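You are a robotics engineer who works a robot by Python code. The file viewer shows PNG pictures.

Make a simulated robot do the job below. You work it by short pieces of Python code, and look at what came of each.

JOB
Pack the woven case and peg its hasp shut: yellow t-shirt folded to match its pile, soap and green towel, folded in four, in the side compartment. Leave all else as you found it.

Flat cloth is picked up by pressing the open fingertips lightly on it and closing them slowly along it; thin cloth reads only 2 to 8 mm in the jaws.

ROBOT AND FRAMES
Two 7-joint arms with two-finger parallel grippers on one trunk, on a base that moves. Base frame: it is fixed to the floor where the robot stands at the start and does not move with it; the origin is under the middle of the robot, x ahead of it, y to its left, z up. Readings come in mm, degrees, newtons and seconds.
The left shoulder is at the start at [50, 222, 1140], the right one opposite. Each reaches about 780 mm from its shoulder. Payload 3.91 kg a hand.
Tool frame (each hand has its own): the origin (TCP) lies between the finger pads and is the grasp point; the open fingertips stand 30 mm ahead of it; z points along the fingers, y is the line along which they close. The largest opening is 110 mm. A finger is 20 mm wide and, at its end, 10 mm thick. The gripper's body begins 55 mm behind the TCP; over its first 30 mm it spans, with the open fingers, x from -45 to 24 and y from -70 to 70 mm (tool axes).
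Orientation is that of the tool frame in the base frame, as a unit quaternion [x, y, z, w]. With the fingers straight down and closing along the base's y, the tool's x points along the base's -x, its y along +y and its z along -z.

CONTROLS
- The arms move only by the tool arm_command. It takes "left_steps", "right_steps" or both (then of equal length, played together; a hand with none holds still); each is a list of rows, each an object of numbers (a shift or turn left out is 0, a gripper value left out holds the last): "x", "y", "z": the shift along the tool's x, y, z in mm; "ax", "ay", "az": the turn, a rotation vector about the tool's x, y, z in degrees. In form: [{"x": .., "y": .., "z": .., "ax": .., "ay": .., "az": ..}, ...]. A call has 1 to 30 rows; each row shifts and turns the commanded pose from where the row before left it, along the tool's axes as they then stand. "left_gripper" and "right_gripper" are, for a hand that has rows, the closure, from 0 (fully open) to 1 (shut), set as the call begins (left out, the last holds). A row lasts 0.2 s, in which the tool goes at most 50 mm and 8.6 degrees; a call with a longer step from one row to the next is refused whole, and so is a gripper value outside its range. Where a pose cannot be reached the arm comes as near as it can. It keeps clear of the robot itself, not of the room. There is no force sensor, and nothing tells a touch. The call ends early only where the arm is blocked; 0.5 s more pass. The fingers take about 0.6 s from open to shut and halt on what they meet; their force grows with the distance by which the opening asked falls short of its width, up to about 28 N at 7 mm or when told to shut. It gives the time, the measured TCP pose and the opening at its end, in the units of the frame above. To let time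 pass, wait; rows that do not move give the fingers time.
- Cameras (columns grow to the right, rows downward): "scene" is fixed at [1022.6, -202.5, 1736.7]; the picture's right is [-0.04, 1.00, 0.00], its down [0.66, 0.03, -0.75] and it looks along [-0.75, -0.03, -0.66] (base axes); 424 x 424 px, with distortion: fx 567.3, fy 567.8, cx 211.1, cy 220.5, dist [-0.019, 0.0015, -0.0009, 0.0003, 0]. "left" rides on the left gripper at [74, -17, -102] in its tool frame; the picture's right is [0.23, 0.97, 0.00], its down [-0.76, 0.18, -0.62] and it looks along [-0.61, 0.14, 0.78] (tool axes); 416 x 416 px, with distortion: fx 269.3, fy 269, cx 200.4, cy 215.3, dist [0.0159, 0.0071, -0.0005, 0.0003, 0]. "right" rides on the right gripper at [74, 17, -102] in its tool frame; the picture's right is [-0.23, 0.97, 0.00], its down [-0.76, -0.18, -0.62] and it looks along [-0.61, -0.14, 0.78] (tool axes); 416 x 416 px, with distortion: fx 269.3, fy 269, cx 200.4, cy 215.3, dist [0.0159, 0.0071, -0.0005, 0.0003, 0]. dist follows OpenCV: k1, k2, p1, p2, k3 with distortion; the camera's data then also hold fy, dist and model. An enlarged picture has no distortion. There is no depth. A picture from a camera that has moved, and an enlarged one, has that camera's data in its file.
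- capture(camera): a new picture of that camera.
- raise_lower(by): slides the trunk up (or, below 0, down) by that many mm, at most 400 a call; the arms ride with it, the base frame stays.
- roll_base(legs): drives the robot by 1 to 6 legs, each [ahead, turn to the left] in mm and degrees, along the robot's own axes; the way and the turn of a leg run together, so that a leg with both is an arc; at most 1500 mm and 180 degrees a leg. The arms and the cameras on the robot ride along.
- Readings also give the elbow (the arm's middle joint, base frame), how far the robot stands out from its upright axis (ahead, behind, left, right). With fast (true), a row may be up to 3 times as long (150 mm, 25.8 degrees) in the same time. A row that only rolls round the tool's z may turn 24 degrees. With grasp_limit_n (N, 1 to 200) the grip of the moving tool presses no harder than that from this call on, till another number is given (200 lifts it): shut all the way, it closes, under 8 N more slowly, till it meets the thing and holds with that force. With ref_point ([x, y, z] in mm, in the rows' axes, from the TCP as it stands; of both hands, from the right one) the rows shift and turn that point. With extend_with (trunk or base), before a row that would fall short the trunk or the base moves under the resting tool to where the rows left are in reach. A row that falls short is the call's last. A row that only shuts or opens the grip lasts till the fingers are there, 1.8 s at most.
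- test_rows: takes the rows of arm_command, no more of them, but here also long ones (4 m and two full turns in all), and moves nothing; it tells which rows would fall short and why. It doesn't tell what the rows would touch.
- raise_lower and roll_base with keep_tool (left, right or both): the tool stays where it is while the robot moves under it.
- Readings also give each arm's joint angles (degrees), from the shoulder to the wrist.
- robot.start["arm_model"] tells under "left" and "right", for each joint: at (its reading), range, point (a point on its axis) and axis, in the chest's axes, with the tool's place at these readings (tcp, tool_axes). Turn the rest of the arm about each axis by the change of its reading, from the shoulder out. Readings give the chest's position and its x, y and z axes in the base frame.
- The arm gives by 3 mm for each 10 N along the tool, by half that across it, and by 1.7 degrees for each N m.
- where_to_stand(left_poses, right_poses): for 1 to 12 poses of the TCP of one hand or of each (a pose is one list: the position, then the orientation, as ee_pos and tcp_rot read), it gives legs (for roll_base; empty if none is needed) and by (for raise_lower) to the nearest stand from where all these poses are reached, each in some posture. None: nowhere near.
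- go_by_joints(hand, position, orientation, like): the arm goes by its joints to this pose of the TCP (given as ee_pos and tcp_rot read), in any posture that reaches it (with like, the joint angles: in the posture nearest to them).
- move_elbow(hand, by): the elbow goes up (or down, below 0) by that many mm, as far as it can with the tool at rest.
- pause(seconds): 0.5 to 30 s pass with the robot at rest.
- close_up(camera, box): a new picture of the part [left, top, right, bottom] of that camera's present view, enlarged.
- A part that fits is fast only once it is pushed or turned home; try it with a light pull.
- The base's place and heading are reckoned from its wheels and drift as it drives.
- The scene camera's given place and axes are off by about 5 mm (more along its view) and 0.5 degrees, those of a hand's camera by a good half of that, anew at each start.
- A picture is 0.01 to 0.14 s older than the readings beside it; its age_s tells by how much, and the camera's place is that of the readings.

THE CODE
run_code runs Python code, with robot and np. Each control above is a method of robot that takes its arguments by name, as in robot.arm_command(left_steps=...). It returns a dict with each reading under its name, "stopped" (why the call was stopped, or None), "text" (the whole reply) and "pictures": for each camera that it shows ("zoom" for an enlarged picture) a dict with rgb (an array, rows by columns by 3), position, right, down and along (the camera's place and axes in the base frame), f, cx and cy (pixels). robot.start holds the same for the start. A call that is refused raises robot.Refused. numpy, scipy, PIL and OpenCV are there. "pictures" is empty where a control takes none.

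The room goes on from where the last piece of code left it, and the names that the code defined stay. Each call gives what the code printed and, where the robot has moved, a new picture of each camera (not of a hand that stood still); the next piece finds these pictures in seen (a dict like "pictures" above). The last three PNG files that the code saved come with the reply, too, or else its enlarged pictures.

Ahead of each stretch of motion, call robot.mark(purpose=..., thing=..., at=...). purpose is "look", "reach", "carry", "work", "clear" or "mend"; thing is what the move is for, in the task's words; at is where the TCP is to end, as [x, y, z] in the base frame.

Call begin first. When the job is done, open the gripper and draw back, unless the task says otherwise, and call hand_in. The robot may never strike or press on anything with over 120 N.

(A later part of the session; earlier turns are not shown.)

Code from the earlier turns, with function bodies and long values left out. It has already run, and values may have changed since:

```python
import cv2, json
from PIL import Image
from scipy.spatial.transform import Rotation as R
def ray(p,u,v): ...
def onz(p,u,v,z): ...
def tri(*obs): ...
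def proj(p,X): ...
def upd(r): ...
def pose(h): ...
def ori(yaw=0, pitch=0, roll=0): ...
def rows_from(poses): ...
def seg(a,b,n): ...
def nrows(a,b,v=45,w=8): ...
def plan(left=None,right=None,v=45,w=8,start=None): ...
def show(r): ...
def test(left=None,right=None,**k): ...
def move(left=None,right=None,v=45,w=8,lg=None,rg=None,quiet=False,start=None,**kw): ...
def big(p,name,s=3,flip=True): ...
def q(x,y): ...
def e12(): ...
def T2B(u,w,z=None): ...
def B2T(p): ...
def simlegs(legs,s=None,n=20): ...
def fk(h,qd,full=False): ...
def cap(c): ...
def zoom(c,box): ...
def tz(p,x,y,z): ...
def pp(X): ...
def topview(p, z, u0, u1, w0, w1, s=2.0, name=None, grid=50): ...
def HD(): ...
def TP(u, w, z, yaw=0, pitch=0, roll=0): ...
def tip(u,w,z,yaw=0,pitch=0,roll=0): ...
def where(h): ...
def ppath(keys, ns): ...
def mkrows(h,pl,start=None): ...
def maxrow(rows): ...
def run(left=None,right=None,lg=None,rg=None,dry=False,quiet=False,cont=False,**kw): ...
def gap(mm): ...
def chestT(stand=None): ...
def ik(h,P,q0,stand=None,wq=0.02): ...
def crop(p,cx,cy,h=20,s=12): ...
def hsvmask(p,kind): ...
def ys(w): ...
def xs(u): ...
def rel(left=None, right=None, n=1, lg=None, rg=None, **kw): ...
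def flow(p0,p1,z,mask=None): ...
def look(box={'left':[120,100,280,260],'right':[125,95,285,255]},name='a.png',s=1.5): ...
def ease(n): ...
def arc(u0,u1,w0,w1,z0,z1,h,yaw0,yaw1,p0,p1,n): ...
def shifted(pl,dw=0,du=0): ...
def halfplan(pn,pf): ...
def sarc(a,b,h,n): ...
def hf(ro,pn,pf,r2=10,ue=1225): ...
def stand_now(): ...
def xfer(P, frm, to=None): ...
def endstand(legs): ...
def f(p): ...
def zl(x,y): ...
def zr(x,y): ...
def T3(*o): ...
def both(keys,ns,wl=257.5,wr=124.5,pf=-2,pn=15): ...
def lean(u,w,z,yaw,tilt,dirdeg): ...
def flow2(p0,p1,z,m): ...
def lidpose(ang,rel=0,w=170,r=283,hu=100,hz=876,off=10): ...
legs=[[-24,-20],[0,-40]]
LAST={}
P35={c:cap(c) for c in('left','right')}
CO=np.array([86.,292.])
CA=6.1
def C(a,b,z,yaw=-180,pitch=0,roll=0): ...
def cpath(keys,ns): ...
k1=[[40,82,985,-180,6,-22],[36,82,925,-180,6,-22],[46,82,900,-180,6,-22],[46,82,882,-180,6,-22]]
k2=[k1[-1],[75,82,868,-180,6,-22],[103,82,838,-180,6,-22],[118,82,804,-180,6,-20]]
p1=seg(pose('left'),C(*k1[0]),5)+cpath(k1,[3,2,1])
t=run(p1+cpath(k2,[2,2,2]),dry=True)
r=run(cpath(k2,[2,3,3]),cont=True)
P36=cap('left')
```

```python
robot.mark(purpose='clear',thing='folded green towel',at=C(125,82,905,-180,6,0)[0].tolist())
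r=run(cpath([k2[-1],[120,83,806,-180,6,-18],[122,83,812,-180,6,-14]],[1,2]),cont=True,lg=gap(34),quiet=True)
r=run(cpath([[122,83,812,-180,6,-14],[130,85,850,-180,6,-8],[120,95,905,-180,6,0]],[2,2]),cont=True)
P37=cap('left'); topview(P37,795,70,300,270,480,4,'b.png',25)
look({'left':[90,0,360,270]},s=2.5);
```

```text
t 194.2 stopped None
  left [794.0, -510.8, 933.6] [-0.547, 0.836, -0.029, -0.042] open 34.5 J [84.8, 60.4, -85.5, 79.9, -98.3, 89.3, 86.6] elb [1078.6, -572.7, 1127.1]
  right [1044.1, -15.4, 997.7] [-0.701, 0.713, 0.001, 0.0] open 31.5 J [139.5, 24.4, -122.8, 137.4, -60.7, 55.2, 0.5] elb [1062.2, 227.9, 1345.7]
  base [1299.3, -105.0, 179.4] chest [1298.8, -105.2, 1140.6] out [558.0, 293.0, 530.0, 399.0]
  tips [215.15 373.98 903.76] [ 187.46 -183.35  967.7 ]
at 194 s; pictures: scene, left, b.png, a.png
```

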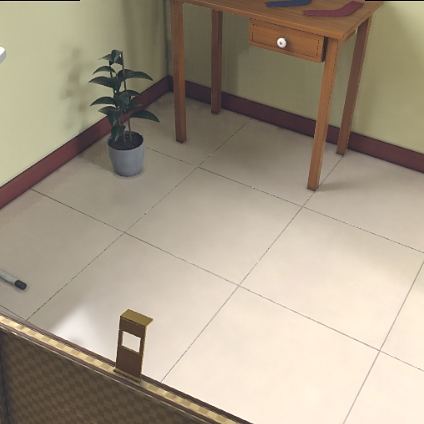

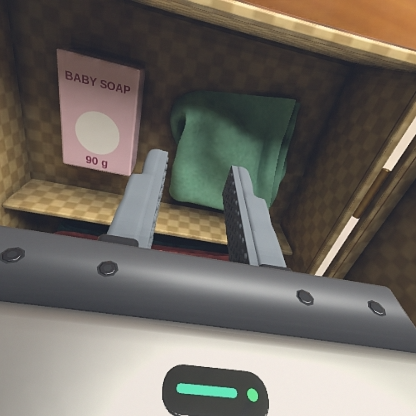

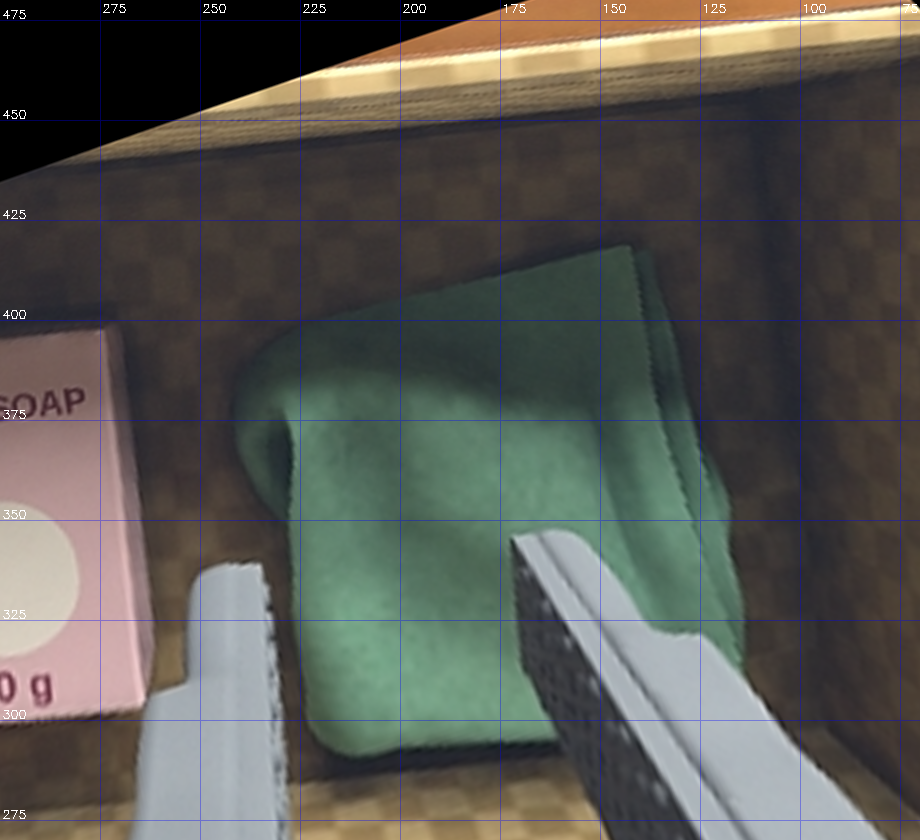

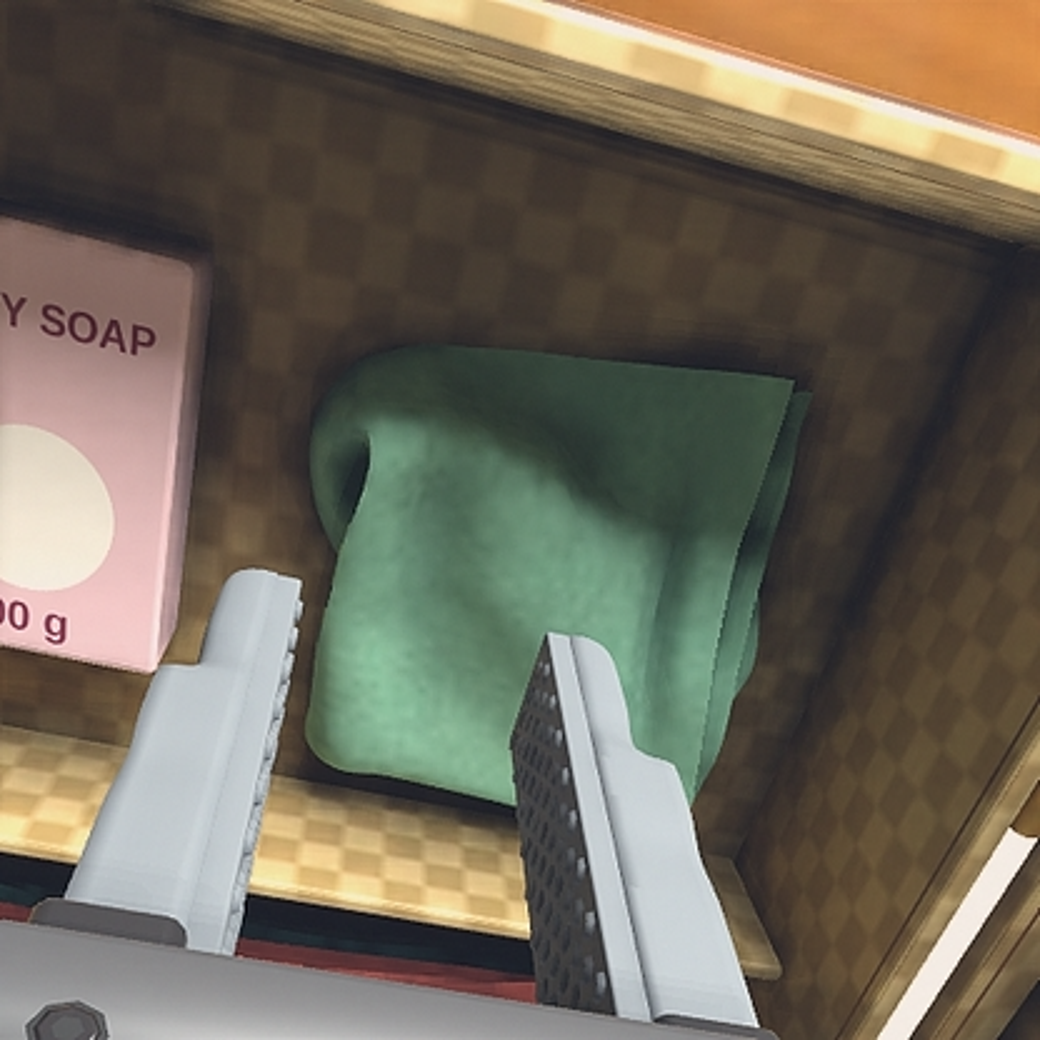

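```python
ZA=zoom('left',[150,70,320,240])
robot.mark(purpose='mend',thing='green towel (rolled-under corner)',at=C(150,125,885,-180,0,0)[0].tolist())
r=run(cpath([[120,95,905,-180,6,0],[165,130,890,-180,0,0]],[3]),cont=True)
P38=cap('left'); c=proj(P38,T2B(185,365,800))[0]; print(c)
ZB=zoom('left',[c[0]-100,max(0,c[1]-100),min(416,c[0]+100),max(0,c[1]-100)+200]); big(ZB,'a.png')
def hmap(pa,pb,u0,u1,w0,w1,zs,s=2,win=15):
    best=None; C_=[]
    for z in zs:
        A=[cv2.cvtColor(topview(p,z,u0,u1,w0,w1,s,None,0),cv2.COLOR_RGB2GRAY).astype('f4') for p in(pa,pb)]
        A=[cv2.GaussianBlur(a,(0,0),1)-cv2.GaussianBlur(a,(0,0),5) for a in A]
        f=lambda x: cv2.GaussianBlur(x,(0,0),win/2)
        C_.append(f(A[0]*A[1])/np.sqrt(f(A[0]**2)*f(A[1]**2)+1e-4))
    C_=np.array(C_); return np.array(zs)[C_.argmax(0)],C_.max(0)
Hm,Cf=hmap(ZA,ZB,100,260,280,440,list(range(780,850,2)))
print('     u',list(range(250,105,-10)))
for w in range(430,285,-10):
    print(w,' '.join(('%3d'%(Hm[(440-w)*2,(260-u)*2]-786) if Cf[(440-w)*2,(260-u)*2]>.55 else '  .') for u in range(250,105,-10)))
```

```text
t 195.4 stopped None
  left [819.8, -562.8, 920.1] [-0.547, 0.837, 0.0, -0.001] open 34.5 J [82.0, 66.9, -84.1, 76.0, -92.8, 87.6, 76.1] elb [1106.8, -589.8, 1122.8]
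  right [1044.0, -15.3, 997.7] [-0.701, 0.713, 0.001, 0.0] open 31.5 J [139.5, 24.4, -122.8, 137.4, -60.7, 55.2, 0.5] elb [1062.2, 227.9, 1345.7]
  base [1299.3, -105.0, 179.4] chest [1298.7, -105.2, 1140.6] out [533.0, 293.0, 562.0, 399.0]
  tips [262.84 403.47 890.1 ] [ 187.32 -183.39  967.7 ]
[264.16 182.72]
     u [250, 240, 230, 220, 210, 200, 190, 180, 170, 160, 150, 140, 130, 120, 110]
430   .   .   .   .  58  62  62   .   .   .  46  54  62   .   .
420   .   .  50  52  56  60   .   .  -2   0   2   0   .   .   .
410   .   .  50   .   .  -4  -4  -4  -2   0   2  14   .   .   .
400   .   .  -2  -4  -4  -4  -4  -4  -2   .  16  16  14   .   .
390   0   0  -2  20  16  12  10  10   4   6  14  18  16   .  -2
380   0   2   .   .   .  10   8   4   2   0  20  22  20   .   .
370  -2  16   .   .   .   .   .   4  -2  22  20  24  22  16   .
360   .  14  30   .   .   .   .   .   .  24  22  26   .  12   .
350   2   .  28   .   .   .   .   .   .   .  38  28  26  24   .
340  -6   .  26   .   .   .   .   .   .   .  40  26  26  24   .
330   .   .  28   .   .   .   .   .   .   .   .   .   .  32   .
320   .   .   .   .   .   .   .   .   .   .  44   .   .   .   .
310   .   .   .   .   .   .   .   .   .   .   .  14   .   .   .
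300   .   .   .   .  14  14   .   .   .   .   .   .   .   .   .
290   .   .   .   .  12  12   .   .   .   .   .   .  40   .   .
at 195 s; pictures: scene, left, a.png
```

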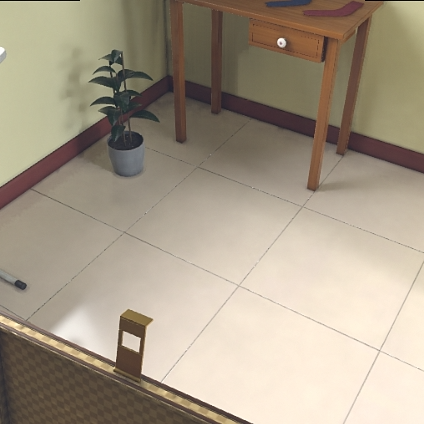

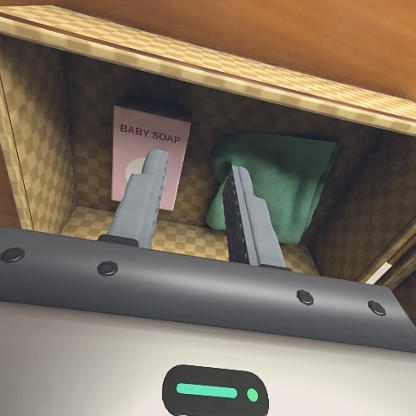

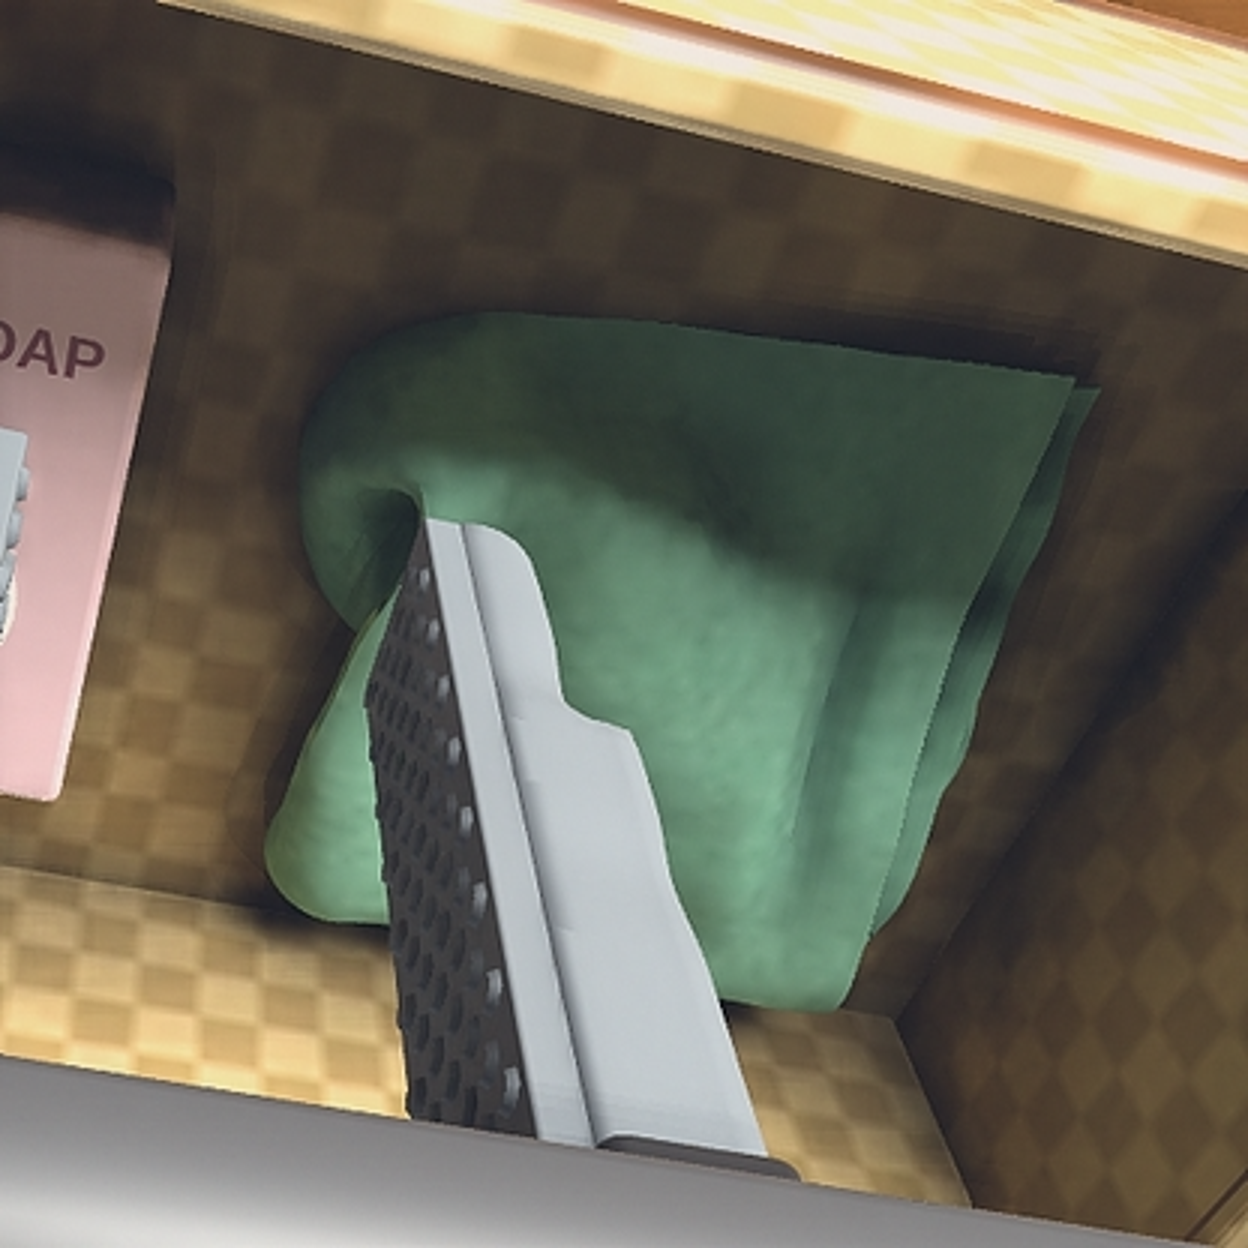

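```python
robot.mark(purpose='mend',thing='green towel (bunched in the compartment)',at=tip(219,341,801,-178,4,0)[0].tolist())
r=run(ppath([[263,403,890,-174,0,0],[221,343,860,-178,4,0],[219,341,801,-178,4,0]],[3,3]),lg=gap(32))
look({'left':[110,60,330,280]},name='b.png',s=1.8)
rel([0,0,0],None,n=2,lg=1,grasp_limit_n=7)
look({'left':[110,60,330,280]},s=1.8);
```

```text
t 197.7 stopped None
  left [814.7, -484.6, 830.0] [-0.521, 0.853, -0.016, -0.029] open 32.4 J [74.5, 60.1, -90.4, 83.3, -100.2, 75.0, 88.6] elb [1081.2, -574.4, 1096.3]
  right [1044.1, -15.4, 997.7] [-0.701, 0.713, 0.001, 0.0] open 31.5 J [139.5, 24.4, -122.8, 137.4, -60.6, 55.3, 0.5] elb [1062.2, 227.9, 1345.7]
  base [1299.3, -105.0, 179.4] chest [1298.8, -105.2, 1140.5] out [537.0, 293.0, 528.0, 399.0]
  tips [219.81 339.93 800.07] [ 187.46 -183.35  967.7 ]
t 199.9 None tips [219.53 339.91 800.36] [ 187.46 -183.35  967.7 ] open 6.0 31.5
at 200 s; pictures: scene, left, b.png, a.png
```

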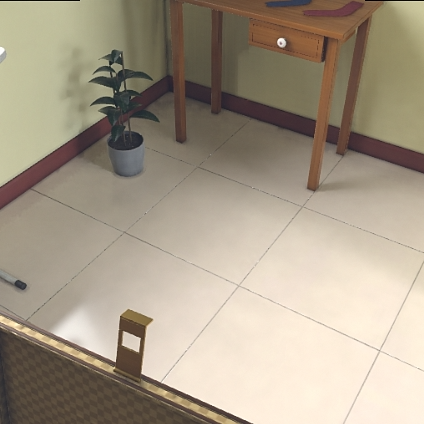

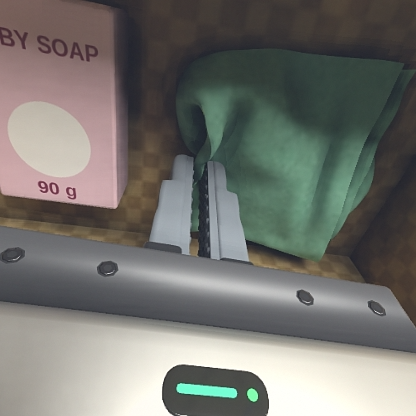

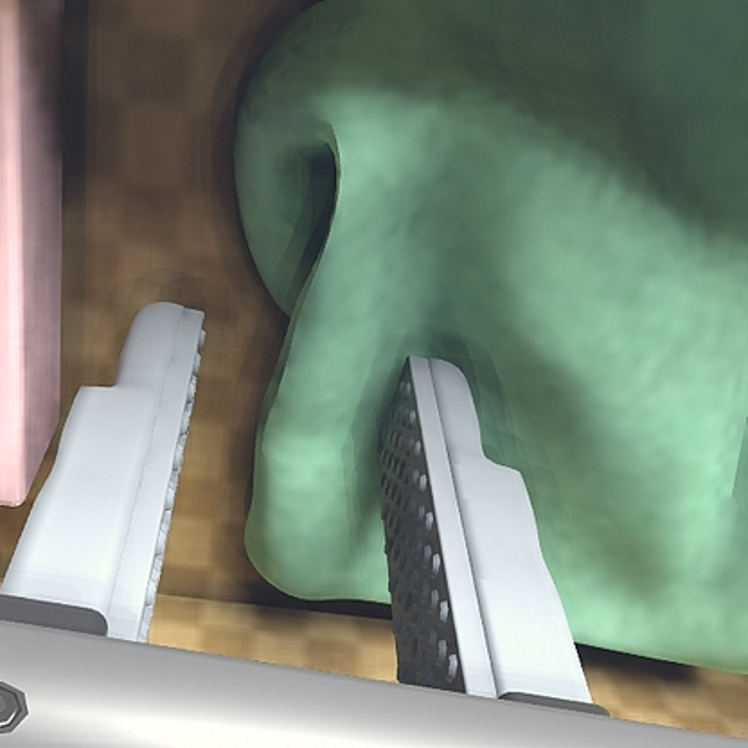

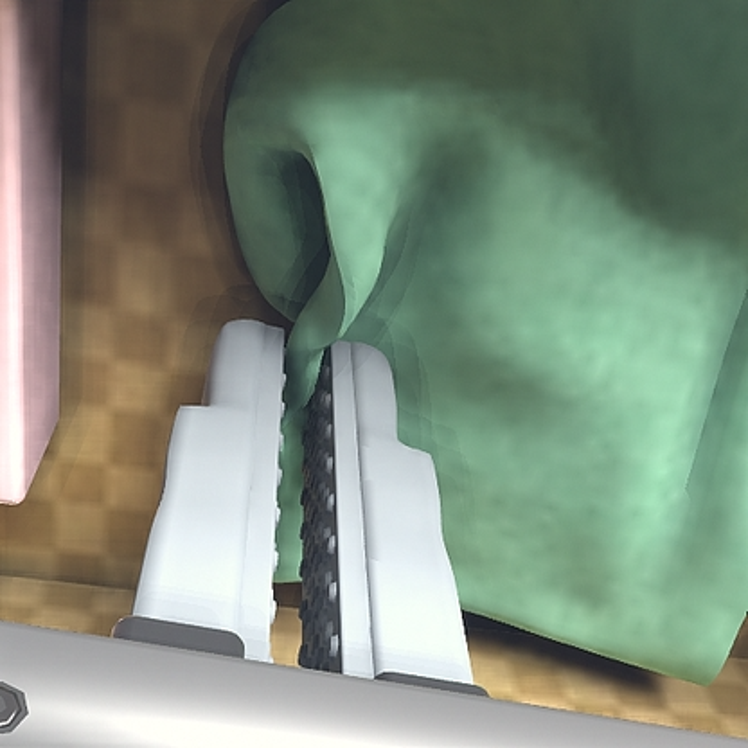

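```python
robot.mark(purpose='mend',thing='green towel (lay it flat on the table)',at=tip(690,345,800,-180,0,-15)[0].tolist())
pl=ppath([[219,341,801,-178,4,0],[205,350,880,-178,4,-4],[215,355,1000,-178,2,-8],[300,352,1050,-180,0,-10],[470,345,1045,-180,0,-10]],[4,4,3,5])
lay=ppath([[470,345,1045,-180,0,-10],[490,345,935,-180,0,-15],[560,345,895,-180,0,-18],[640,345,845,-180,0,-18],[700,345,802,-180,0,-15]],[4,4,4,4])
t=run(pl[::2]+lay[::2],dry=True)
r=run(pl,cont=True,lg=1,grasp_limit_n=12)
look({'left':[70,0,330,260]},s=2.2);
```

```text
{'left': (16, (np.float64(68.1), np.float64(2.5)))}
every row is in reach
t 203.6 stopped None
  left [1033.4, -616.4, 1074.0] [-0.502, 0.86, 0.075, -0.043] open 6.5 J [101.9, 108.5, -74.0, 107.9, -79.9, 108.3, 63.2] elb [1320.1, -614.7, 1128.6]
  right [1044.0, -15.3, 997.6] [-0.701, 0.713, 0.001, 0.0] open 31.5 J [139.6, 24.4, -122.8, 137.4, -60.5, 55.3, 0.4] elb [1062.2, 224.5, 1344.2]
  base [1299.3, -105.0, 179.4] chest [1298.7, -105.2, 1140.1] out [312.0, 293.0, 621.0, 399.0]
  tips [ 469.9   344.49 1044.45] [ 187.32 -183.39  967.6 ]
at 204 s; pictures: scene, left, a.png
```

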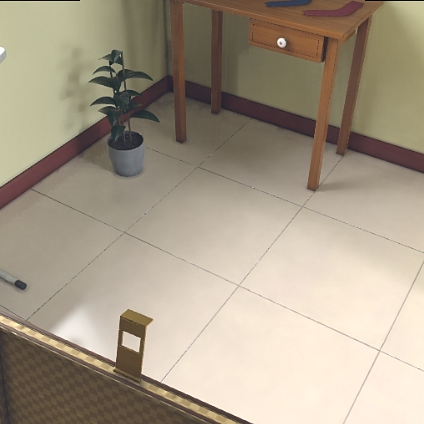

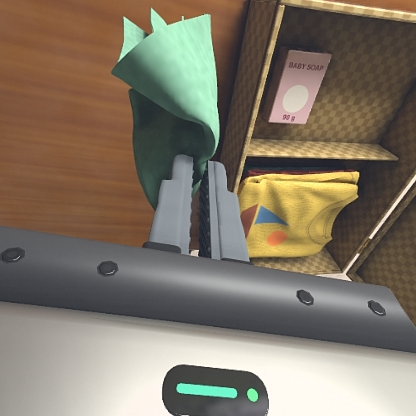

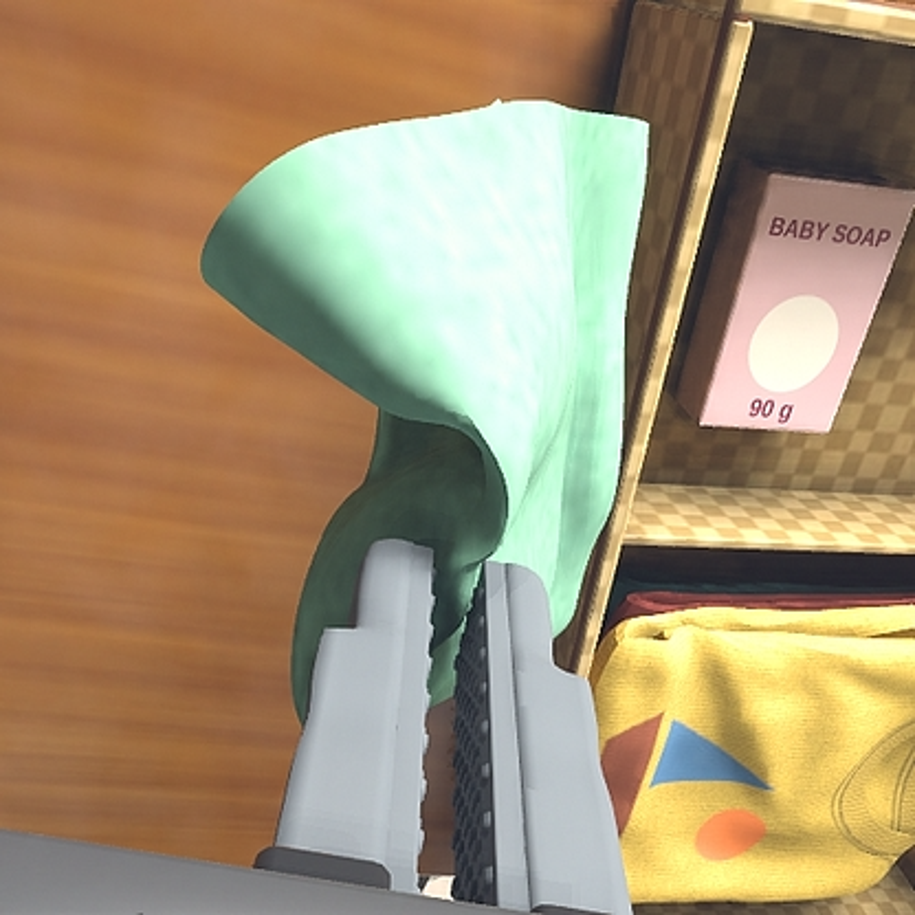

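```python
r=run(lay,cont=True)
P39=cap('left'); topview(P39,786,520,760,240,450,4,'b.png',25)
look({'left':[90,0,400,310]},s=2.2);
```

```text
t 211.7 stopped None
  left [1239.4, -732.8, 832.1] [-0.5, 0.856, 0.112, -0.066] open 6.5 J [100.3, 139.5, -112.1, 88.4, -82.2, 71.8, 8.2] elb [1453.3, -535.1, 1094.6]
  right [1044.1, -15.4, 997.7] [-0.701, 0.713, 0.001, 0.0] open 31.5 J [139.5, 24.3, -122.9, 137.4, -60.7, 55.1, 0.6] elb [1065.1, 226.9, 1347.4]
  base [1299.3, -105.0, 179.4] chest [1298.9, -106.9, 1140.4] out [312.0, 293.0, 738.0, 399.0]
  tips [703.95 344.03 803.11] [ 187.46 -183.35  967.7 ]
at 212 s; pictures: scene, left, b.png, a.png
```

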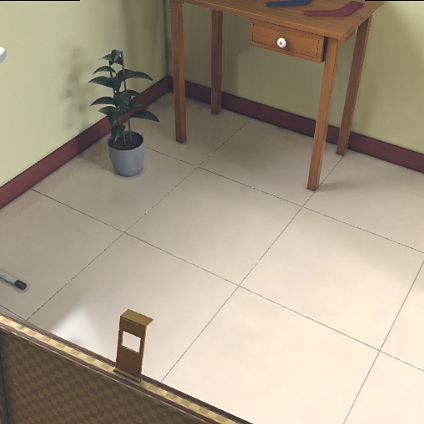

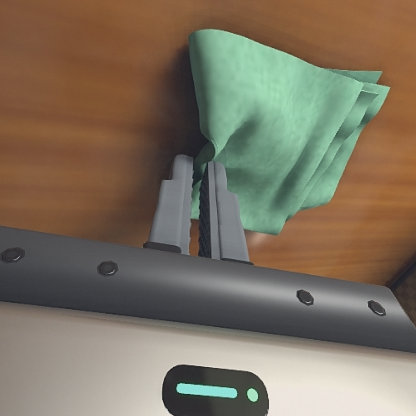

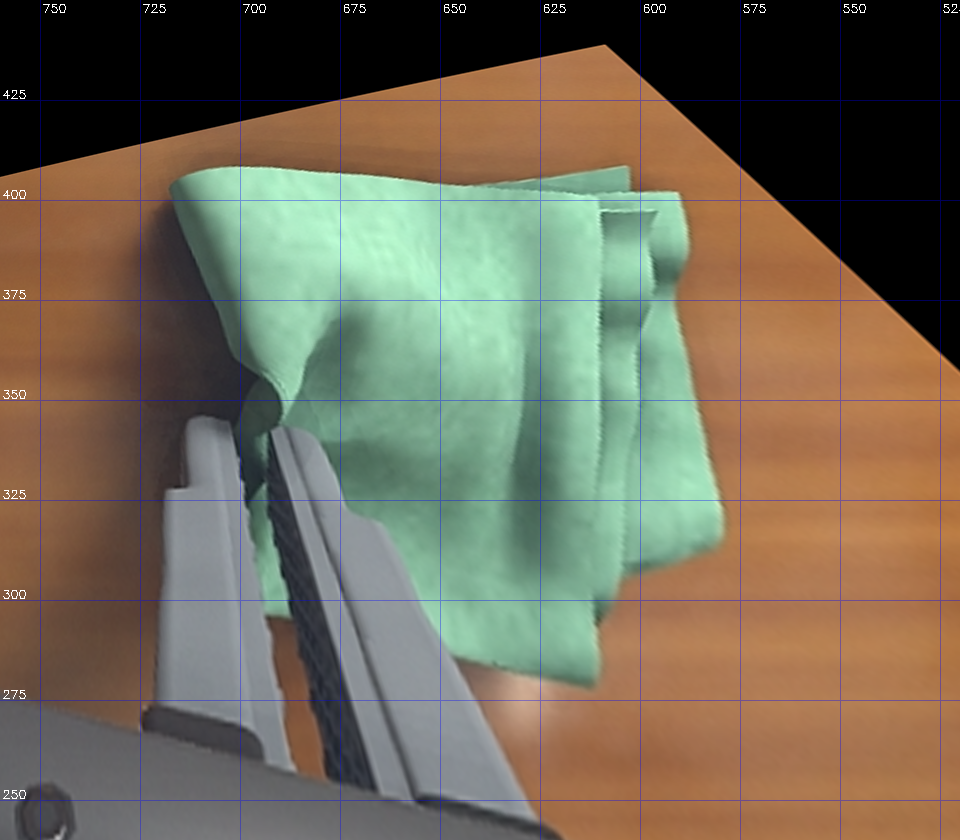

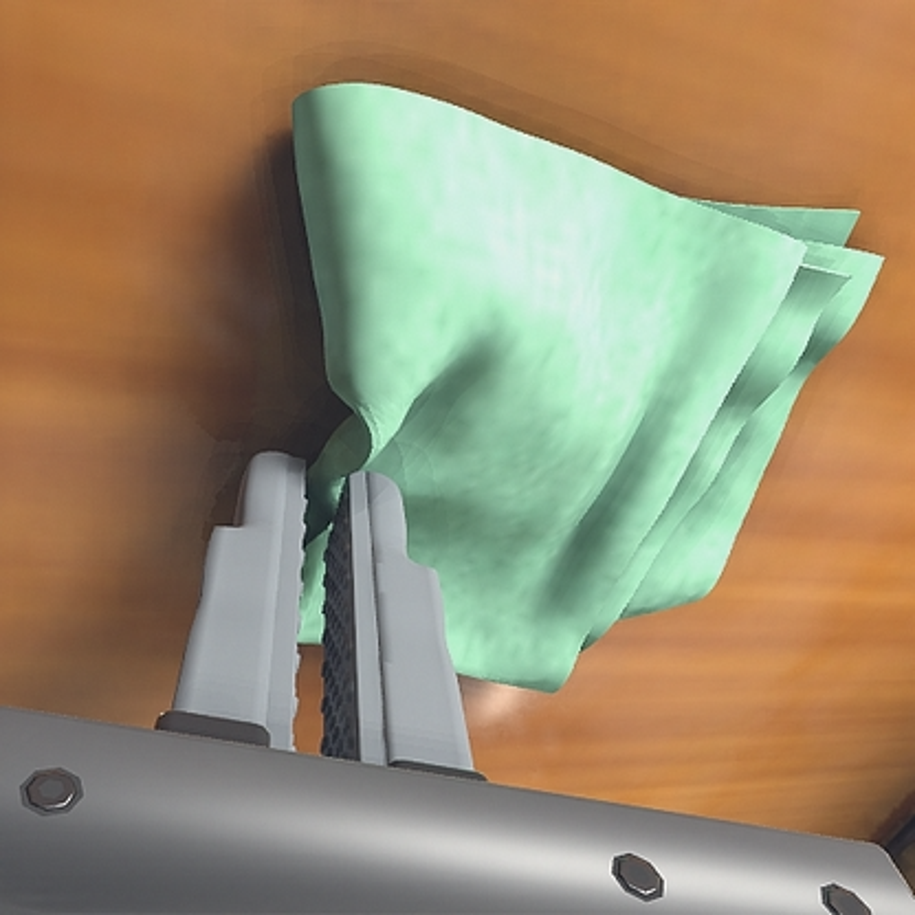

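```python
robot.mark(purpose='mend',thing='green towel (let it settle)',at=tip(660,352,900,-180,0,0)[0].tolist())
r=run(ppath([[700,345,802,-180,0,-15],[700,345,796,-180,0,-15]],[1]),cont=True,quiet=True)
r=run(ppath([[700,345,796,-180,0,-15],[702,345,802,-180,0,-12]],[2]),cont=True,lg=gap(36),quiet=True)
r=run(ppath([[702,345,802,-180,0,-12],[708,345,845,-180,0,-8],[650,365,905,-180,0,0]],[2,3]),cont=True)
P40=cap('left'); topview(P40,790,530,770,240,450,4,'b.png',25)
ZA=look({'left':[110,20,330,240]},s=2.4)['left']
```

```text
t 214.8 stopped None
  left [1175.8, -721.3, 935.0] [-0.506, 0.863, 0.001, 0.001] open 36.4 J [86.3, 130.2, -92.2, 101.7, -88.6, 84.6, 32.8] elb [1420.4, -569.8, 1154.0]
  right [1044.3, -15.4, 997.7] [-0.701, 0.713, 0.001, 0.0] open 31.5 J [139.4, 24.2, -123.1, 137.5, -60.9, 55.0, 0.7] elb [1062.0, 224.6, 1344.2]
  base [1299.3, -105.0, 179.4] chest [1297.4, -105.9, 1140.5] out [312.0, 293.0, 715.0, 398.0]
  tips [650.68 365.31 905.  ] [ 187.63 -183.45  967.7 ]
at 215 s; pictures: scene, left, b.png, a.png
```

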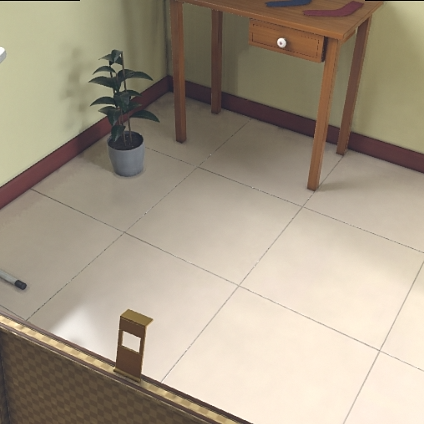

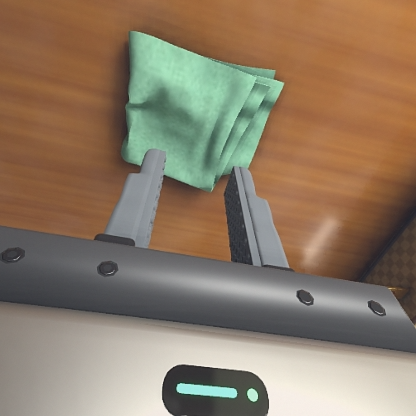

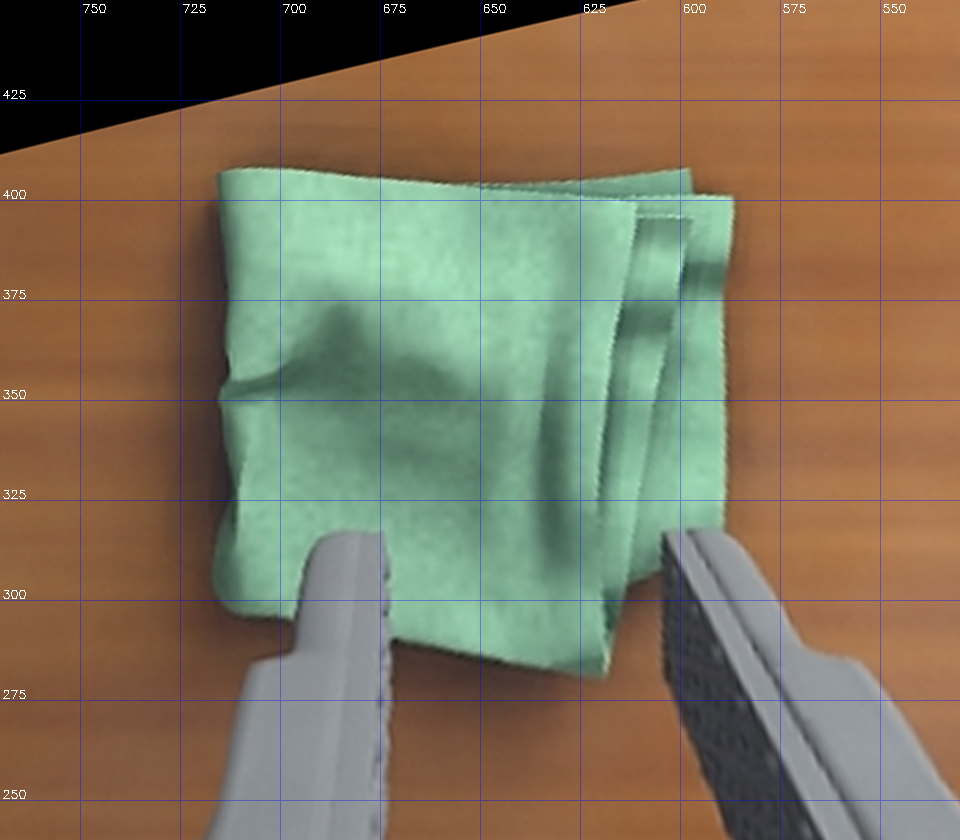

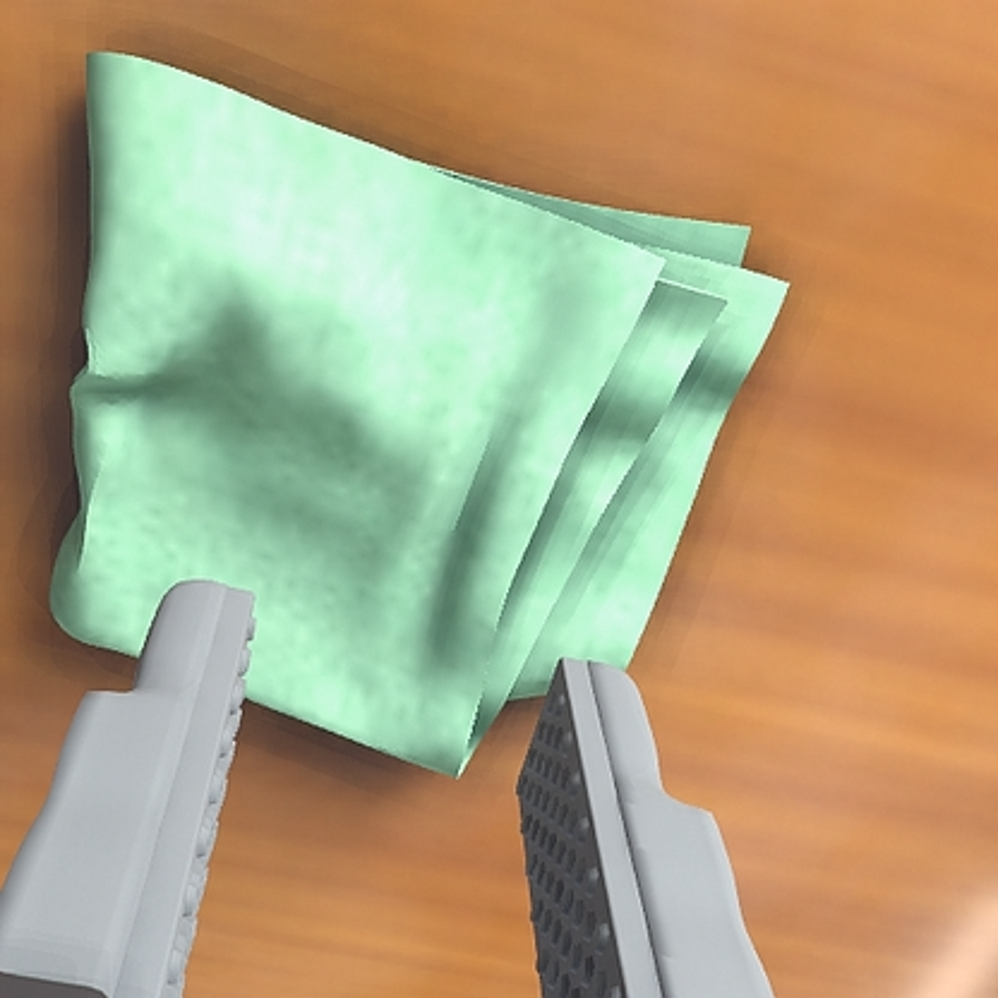

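```python
robot.mark(purpose='mend',thing='green towel (even up its ends)',at=tip(615,385,875,-180,0,0)[0].tolist())
r=run(ppath([[650,365,905,-180,0,0],[600,385,880,-180,0,0]],[3]),cont=True)
P41=cap('left'); c=proj(P41,T2B(650,345,795))[0]; print(c)
ZB=zoom('left',[max(0,c[0]-120),max(0,c[1]-120),max(0,c[0]-120)+240,max(0,c[1]-120)+240]); big(ZB,'a.png',2)
Hm,Cf=hmap(ZA,ZB,570,730,270,420,list(range(774,840,1)))
print('u  ',' '.join('%3d'%u for u in range(720,575,-10)))
for w in range(410,275,-10):
    print(w,' '.join(('%3d'%(Hm[(420-w)*2,(730-u)*2]-780) if Cf[(420-w)*2,(730-u)*2]>.5 else '  .') for u in range(720,575,-10)))
```

```text
t 215.9 stopped None
  left [1123.2, -712.7, 909.9] [-0.505, 0.863, 0.0, 0.001] open 36.4 J [86.4, 121.6, -95.9, 100.2, -89.7, 81.0, 39.9] elb [1378.4, -595.7, 1145.4]
  right [1044.1, -15.4, 997.8] [-0.701, 0.713, 0.001, 0.0] open 31.5 J [139.6, 24.4, -122.8, 137.4, -60.5, 55.3, 0.5] elb [1063.2, 225.9, 1342.0]
  base [1299.3, -105.0, 179.4] chest [1298.6, -106.3, 1139.5] out [311.0, 293.0, 706.0, 399.0]
  tips [600.75 383.84 879.9 ] [ 187.46 -183.35  967.8 ]
[134.26 150.72]
u   720 710 700 690 680 670 660 650 640 630 620 610 600 590 580
410  41   3   2  -1  -4  -2  -6  -6  -6  -6  -6  -6  -6  -3  -6
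400   6   6   2  -1  -3  -2  -5  -4  -6  -6  -6  -6  -6  -5   2
390   7  10  16  15  14   9  -6   3   3   5   8   7   7   5   5
380   9  16  19  18  17  15  11   8   5   7  10   9   8   5   4
370  17  20  20  17  16  15  13   9   7   8  11  10   8   3   2
360   .  22  15  13  10  11  12  11  10   9  13  11   8   4   4
350   .  17   9   8   7   7   9   9   8   7  13  12  10   6   6
340  12  16  19   4   4   5   6   7   .   .  14  12  11   8   7
330  13  17  18   4   2   3   3   .   .   .  14  13  11   8   8
320   .  18  17   .   3   2   2   .   .   .  16  11   .  13   .
310   .  14   .   .   .   .   .   .   .   .  14  15   .   .   .
300   .   8   7   .   .   .   .   .   .   .  14  13   .   .   .
290   .   5   4   .   .   5   .   .   .   .  14   .   .   .   .
280   .   .   .   .   .   2  56  55  56   .  14   .   .   .   .
at 216 s; pictures: scene, left, a.png
```

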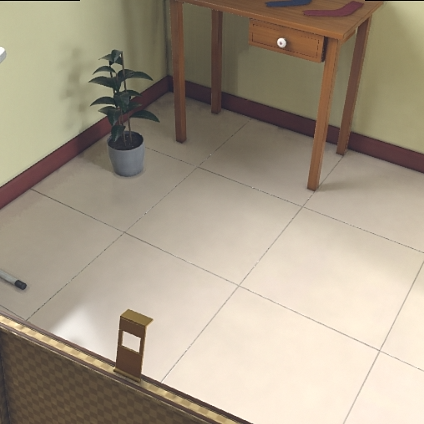

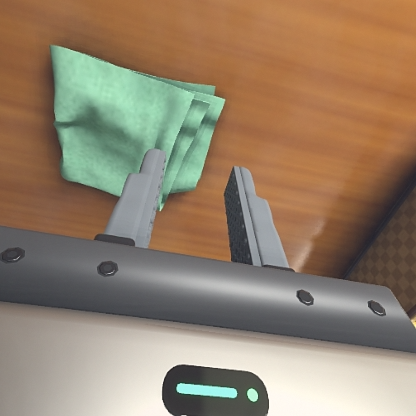

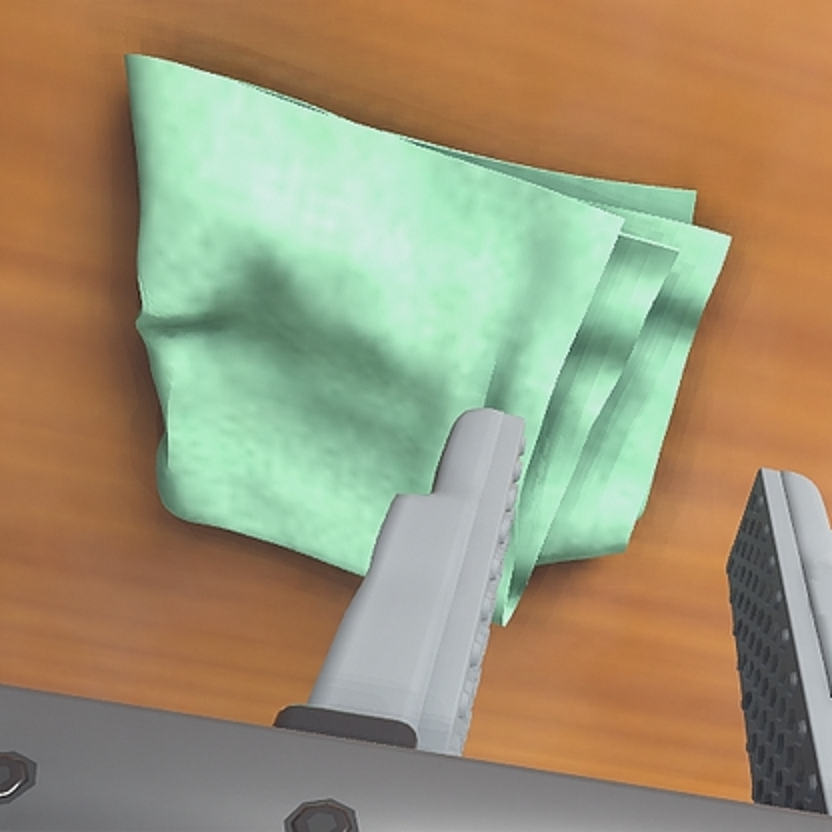

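```python
robot.mark(purpose='mend',thing='folded green towel (grip all four layers)',at=tip(616,349,783,-180,0,4)[0].tolist())
r=run(ppath([[600,385,880,-180,0,0],[616,350,825,-180,0,4],[616,349,781,-180,0,4]],[3,4]),cont=True,lg=gap(44))
look({'left':[70,40,310,280]},name='b.png',s=1.8);
```

```text
t 217.7 stopped None
  left [1152.2, -687.3, 813.1] [-0.504, 0.863, -0.03, 0.015] open 44.3 J [86.3, 121.0, -115.1, 103.7, -98.3, 64.7, 46.3] elb [1383.1, -593.4, 1141.7]
  right [1044.7, -15.4, 997.7] [-0.701, 0.713, 0.0, -0.001] open 31.5 J [139.6, 24.4, -122.9, 137.4, -60.6, 55.2, 0.5] elb [1063.2, 225.9, 1342.0]
  base [1299.3, -105.0, 179.4] chest [1297.4, -104.4, 1139.2] out [311.0, 293.0, 676.0, 400.0]
  tips [615.4  347.61 783.17] [ 188.02 -183.57  967.7 ]
at 218 s; pictures: scene, left, b.png
```

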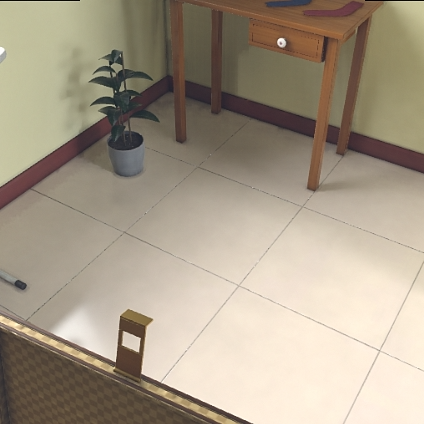

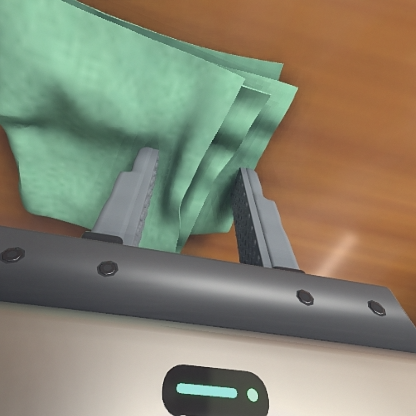

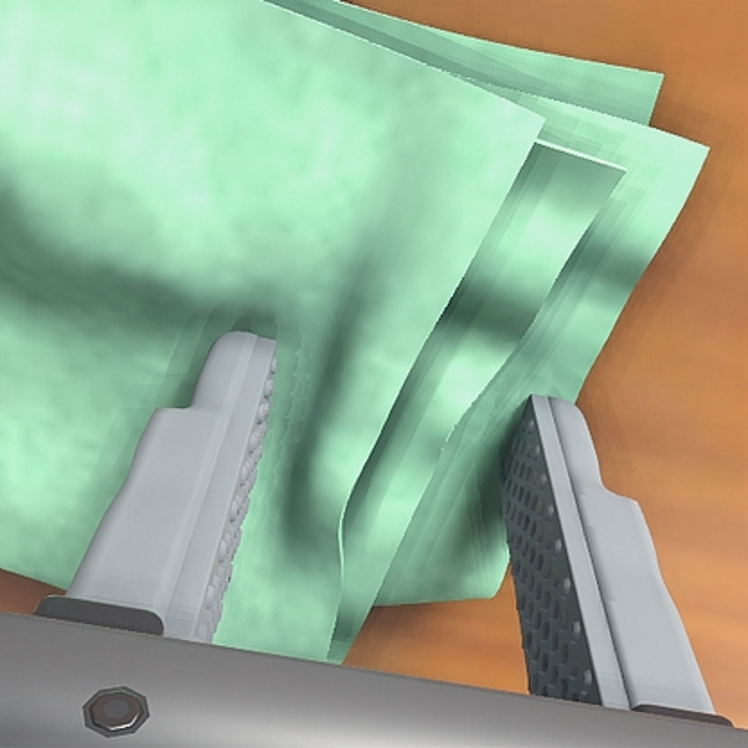

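```python
rel([0,0,-1.5],None)
r=rel([0,0,0],None,n=2,lg=1,grasp_limit_n=7)
look({'left':[70,20,330,280]},name='b.png',s=1.8)
if r['left_opening']>5:
    r=run(ppath([[616,349,780,-180,0,4],[620,349,805,-180,0,4],[640,349,900,-180,0,4]],[3,5]),cont=True,lg=1,grasp_limit_n=14)
    look({'left':[70,20,330,280]},s=1.8)
```

```text
t 218.1 None tips [615.34 347.66 783.07] [ 187.84 -183.7   967.8 ] open 44.1 31.5
t 221.3 None tips [614.57 348.3  782.56] [ 187.67 -183.37  967.9 ] open 5.7 31.5
t 223.5 stopped None
  left [1174.4, -699.4, 930.4] [-0.504, 0.863, -0.029, 0.018] open 4.4 J [83.9, 130.5, -92.5, 108.1, -91.5, 84.5, 39.0] elb [1419.9, -566.0, 1158.8]
  right [1044.5, -15.2, 998.4] [-0.701, 0.713, 0.001, 0.0] open 31.5 J [139.4, 24.1, -123.2, 137.5, -61.1, 54.8, 0.8] elb [1062.1, 226.2, 1348.7]
  base [1299.3, -105.0, 179.4] chest [1299.0, -105.8, 1141.7] out [312.0, 293.0, 689.0, 398.0]
  tips [640.71 346.98 900.47] [ 187.71 -183.72  968.4 ]
at 224 s; pictures: scene, left, b.png, a.png
```

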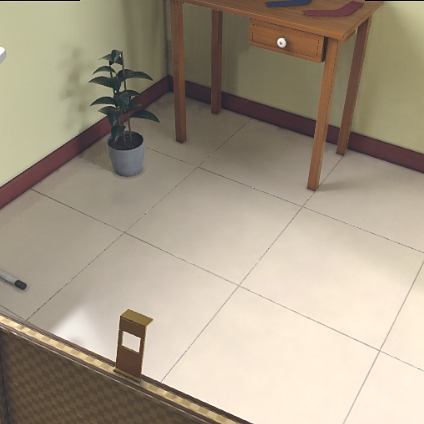

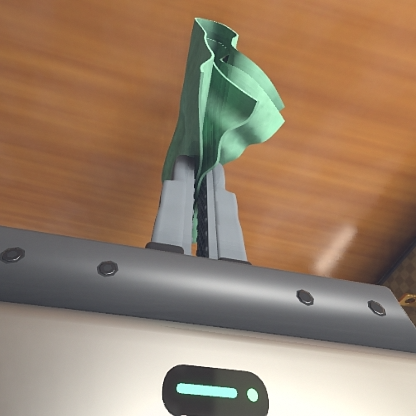

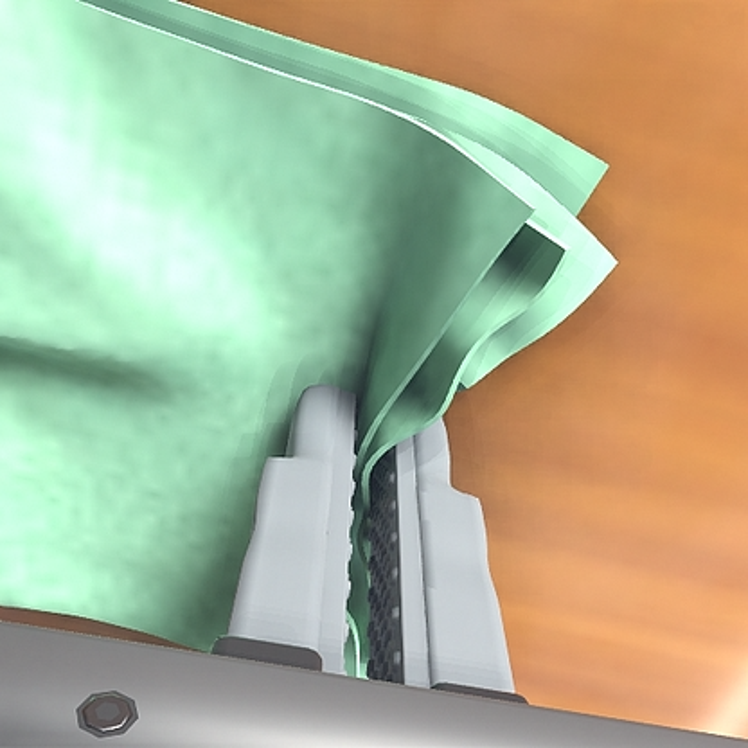

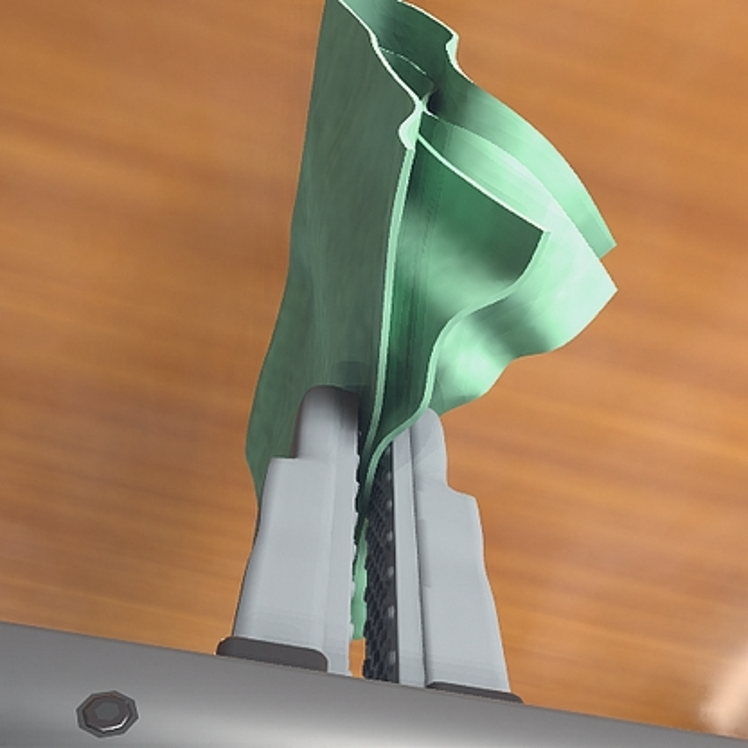

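```python
k0=[[640,349,900,-180,0,4],[600,355,985,-225,0,0],[400,365,1015,-330,2,-8],[300,368,1005,-354,4,-14]]
p0=[tip(*p) for p in ppath(k0,[6,13,4])]
k1=[[70,84,965,0,4,-20],[44,84,905,0,4,-20]]
p0=p0+seg(p0[-1],C(*k1[0]),5)+cpath(k1,[3])
k2=[k1[-1],[45,84,872,0,4,-20],[70,84,858,0,4,-20],[98,84,830,0,4,-18],[113,84,803,0,4,-14]]
t=run(p0[1::2]+cpath(k2,[1,1,1,1]),dry=True); print(maxrow(mkrows('left',p0,LAST['left'])))
if 'every row' in t['text']:
    robot.mark(purpose='carry',thing='folded green towel',at=C(*k2[-1])[0].tolist())
    r=run(p0,cont=True); print('elbow',B2T(r['left_elbow']))
    P42=cap('left'); topview(P42,792,70,300,270,480,4,'b.png',25)
    look({'left':[50,0,350,300]},s=2.2);
```

```text
{'left': (19, (np.float64(55.6), np.float64(16.2)))}
every row is in reach
(np.float64(27.8), np.float64(8.1))
t 232.2 stopped None
  left [738.8, -475.4, 934.5] [0.82, 0.545, -0.121, -0.126] open 4.6 J [76.4, 59.7, -75.2, 80.7, -100.1, 71.8, -91.6] elb [1078.9, -571.9, 1104.4]
  right [1044.1, -15.2, 998.2] [-0.701, 0.713, 0.001, 0.0] open 31.5 J [139.6, 24.4, -122.8, 137.4, -60.5, 55.3, 0.5] elb [1064.3, 225.5, 1342.2]
  base [1299.2, -105.0, 179.4] chest [1297.4, -106.8, 1140.2] out [594.0, 293.0, 532.0, 399.0]
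  tips [139.41 370.46 906.33] [ 187.36 -183.52  968.2 ]
elbow [ 492.65  283.35 1104.4 ]
at 233 s; pictures: scene, left, b.png, a.png
```

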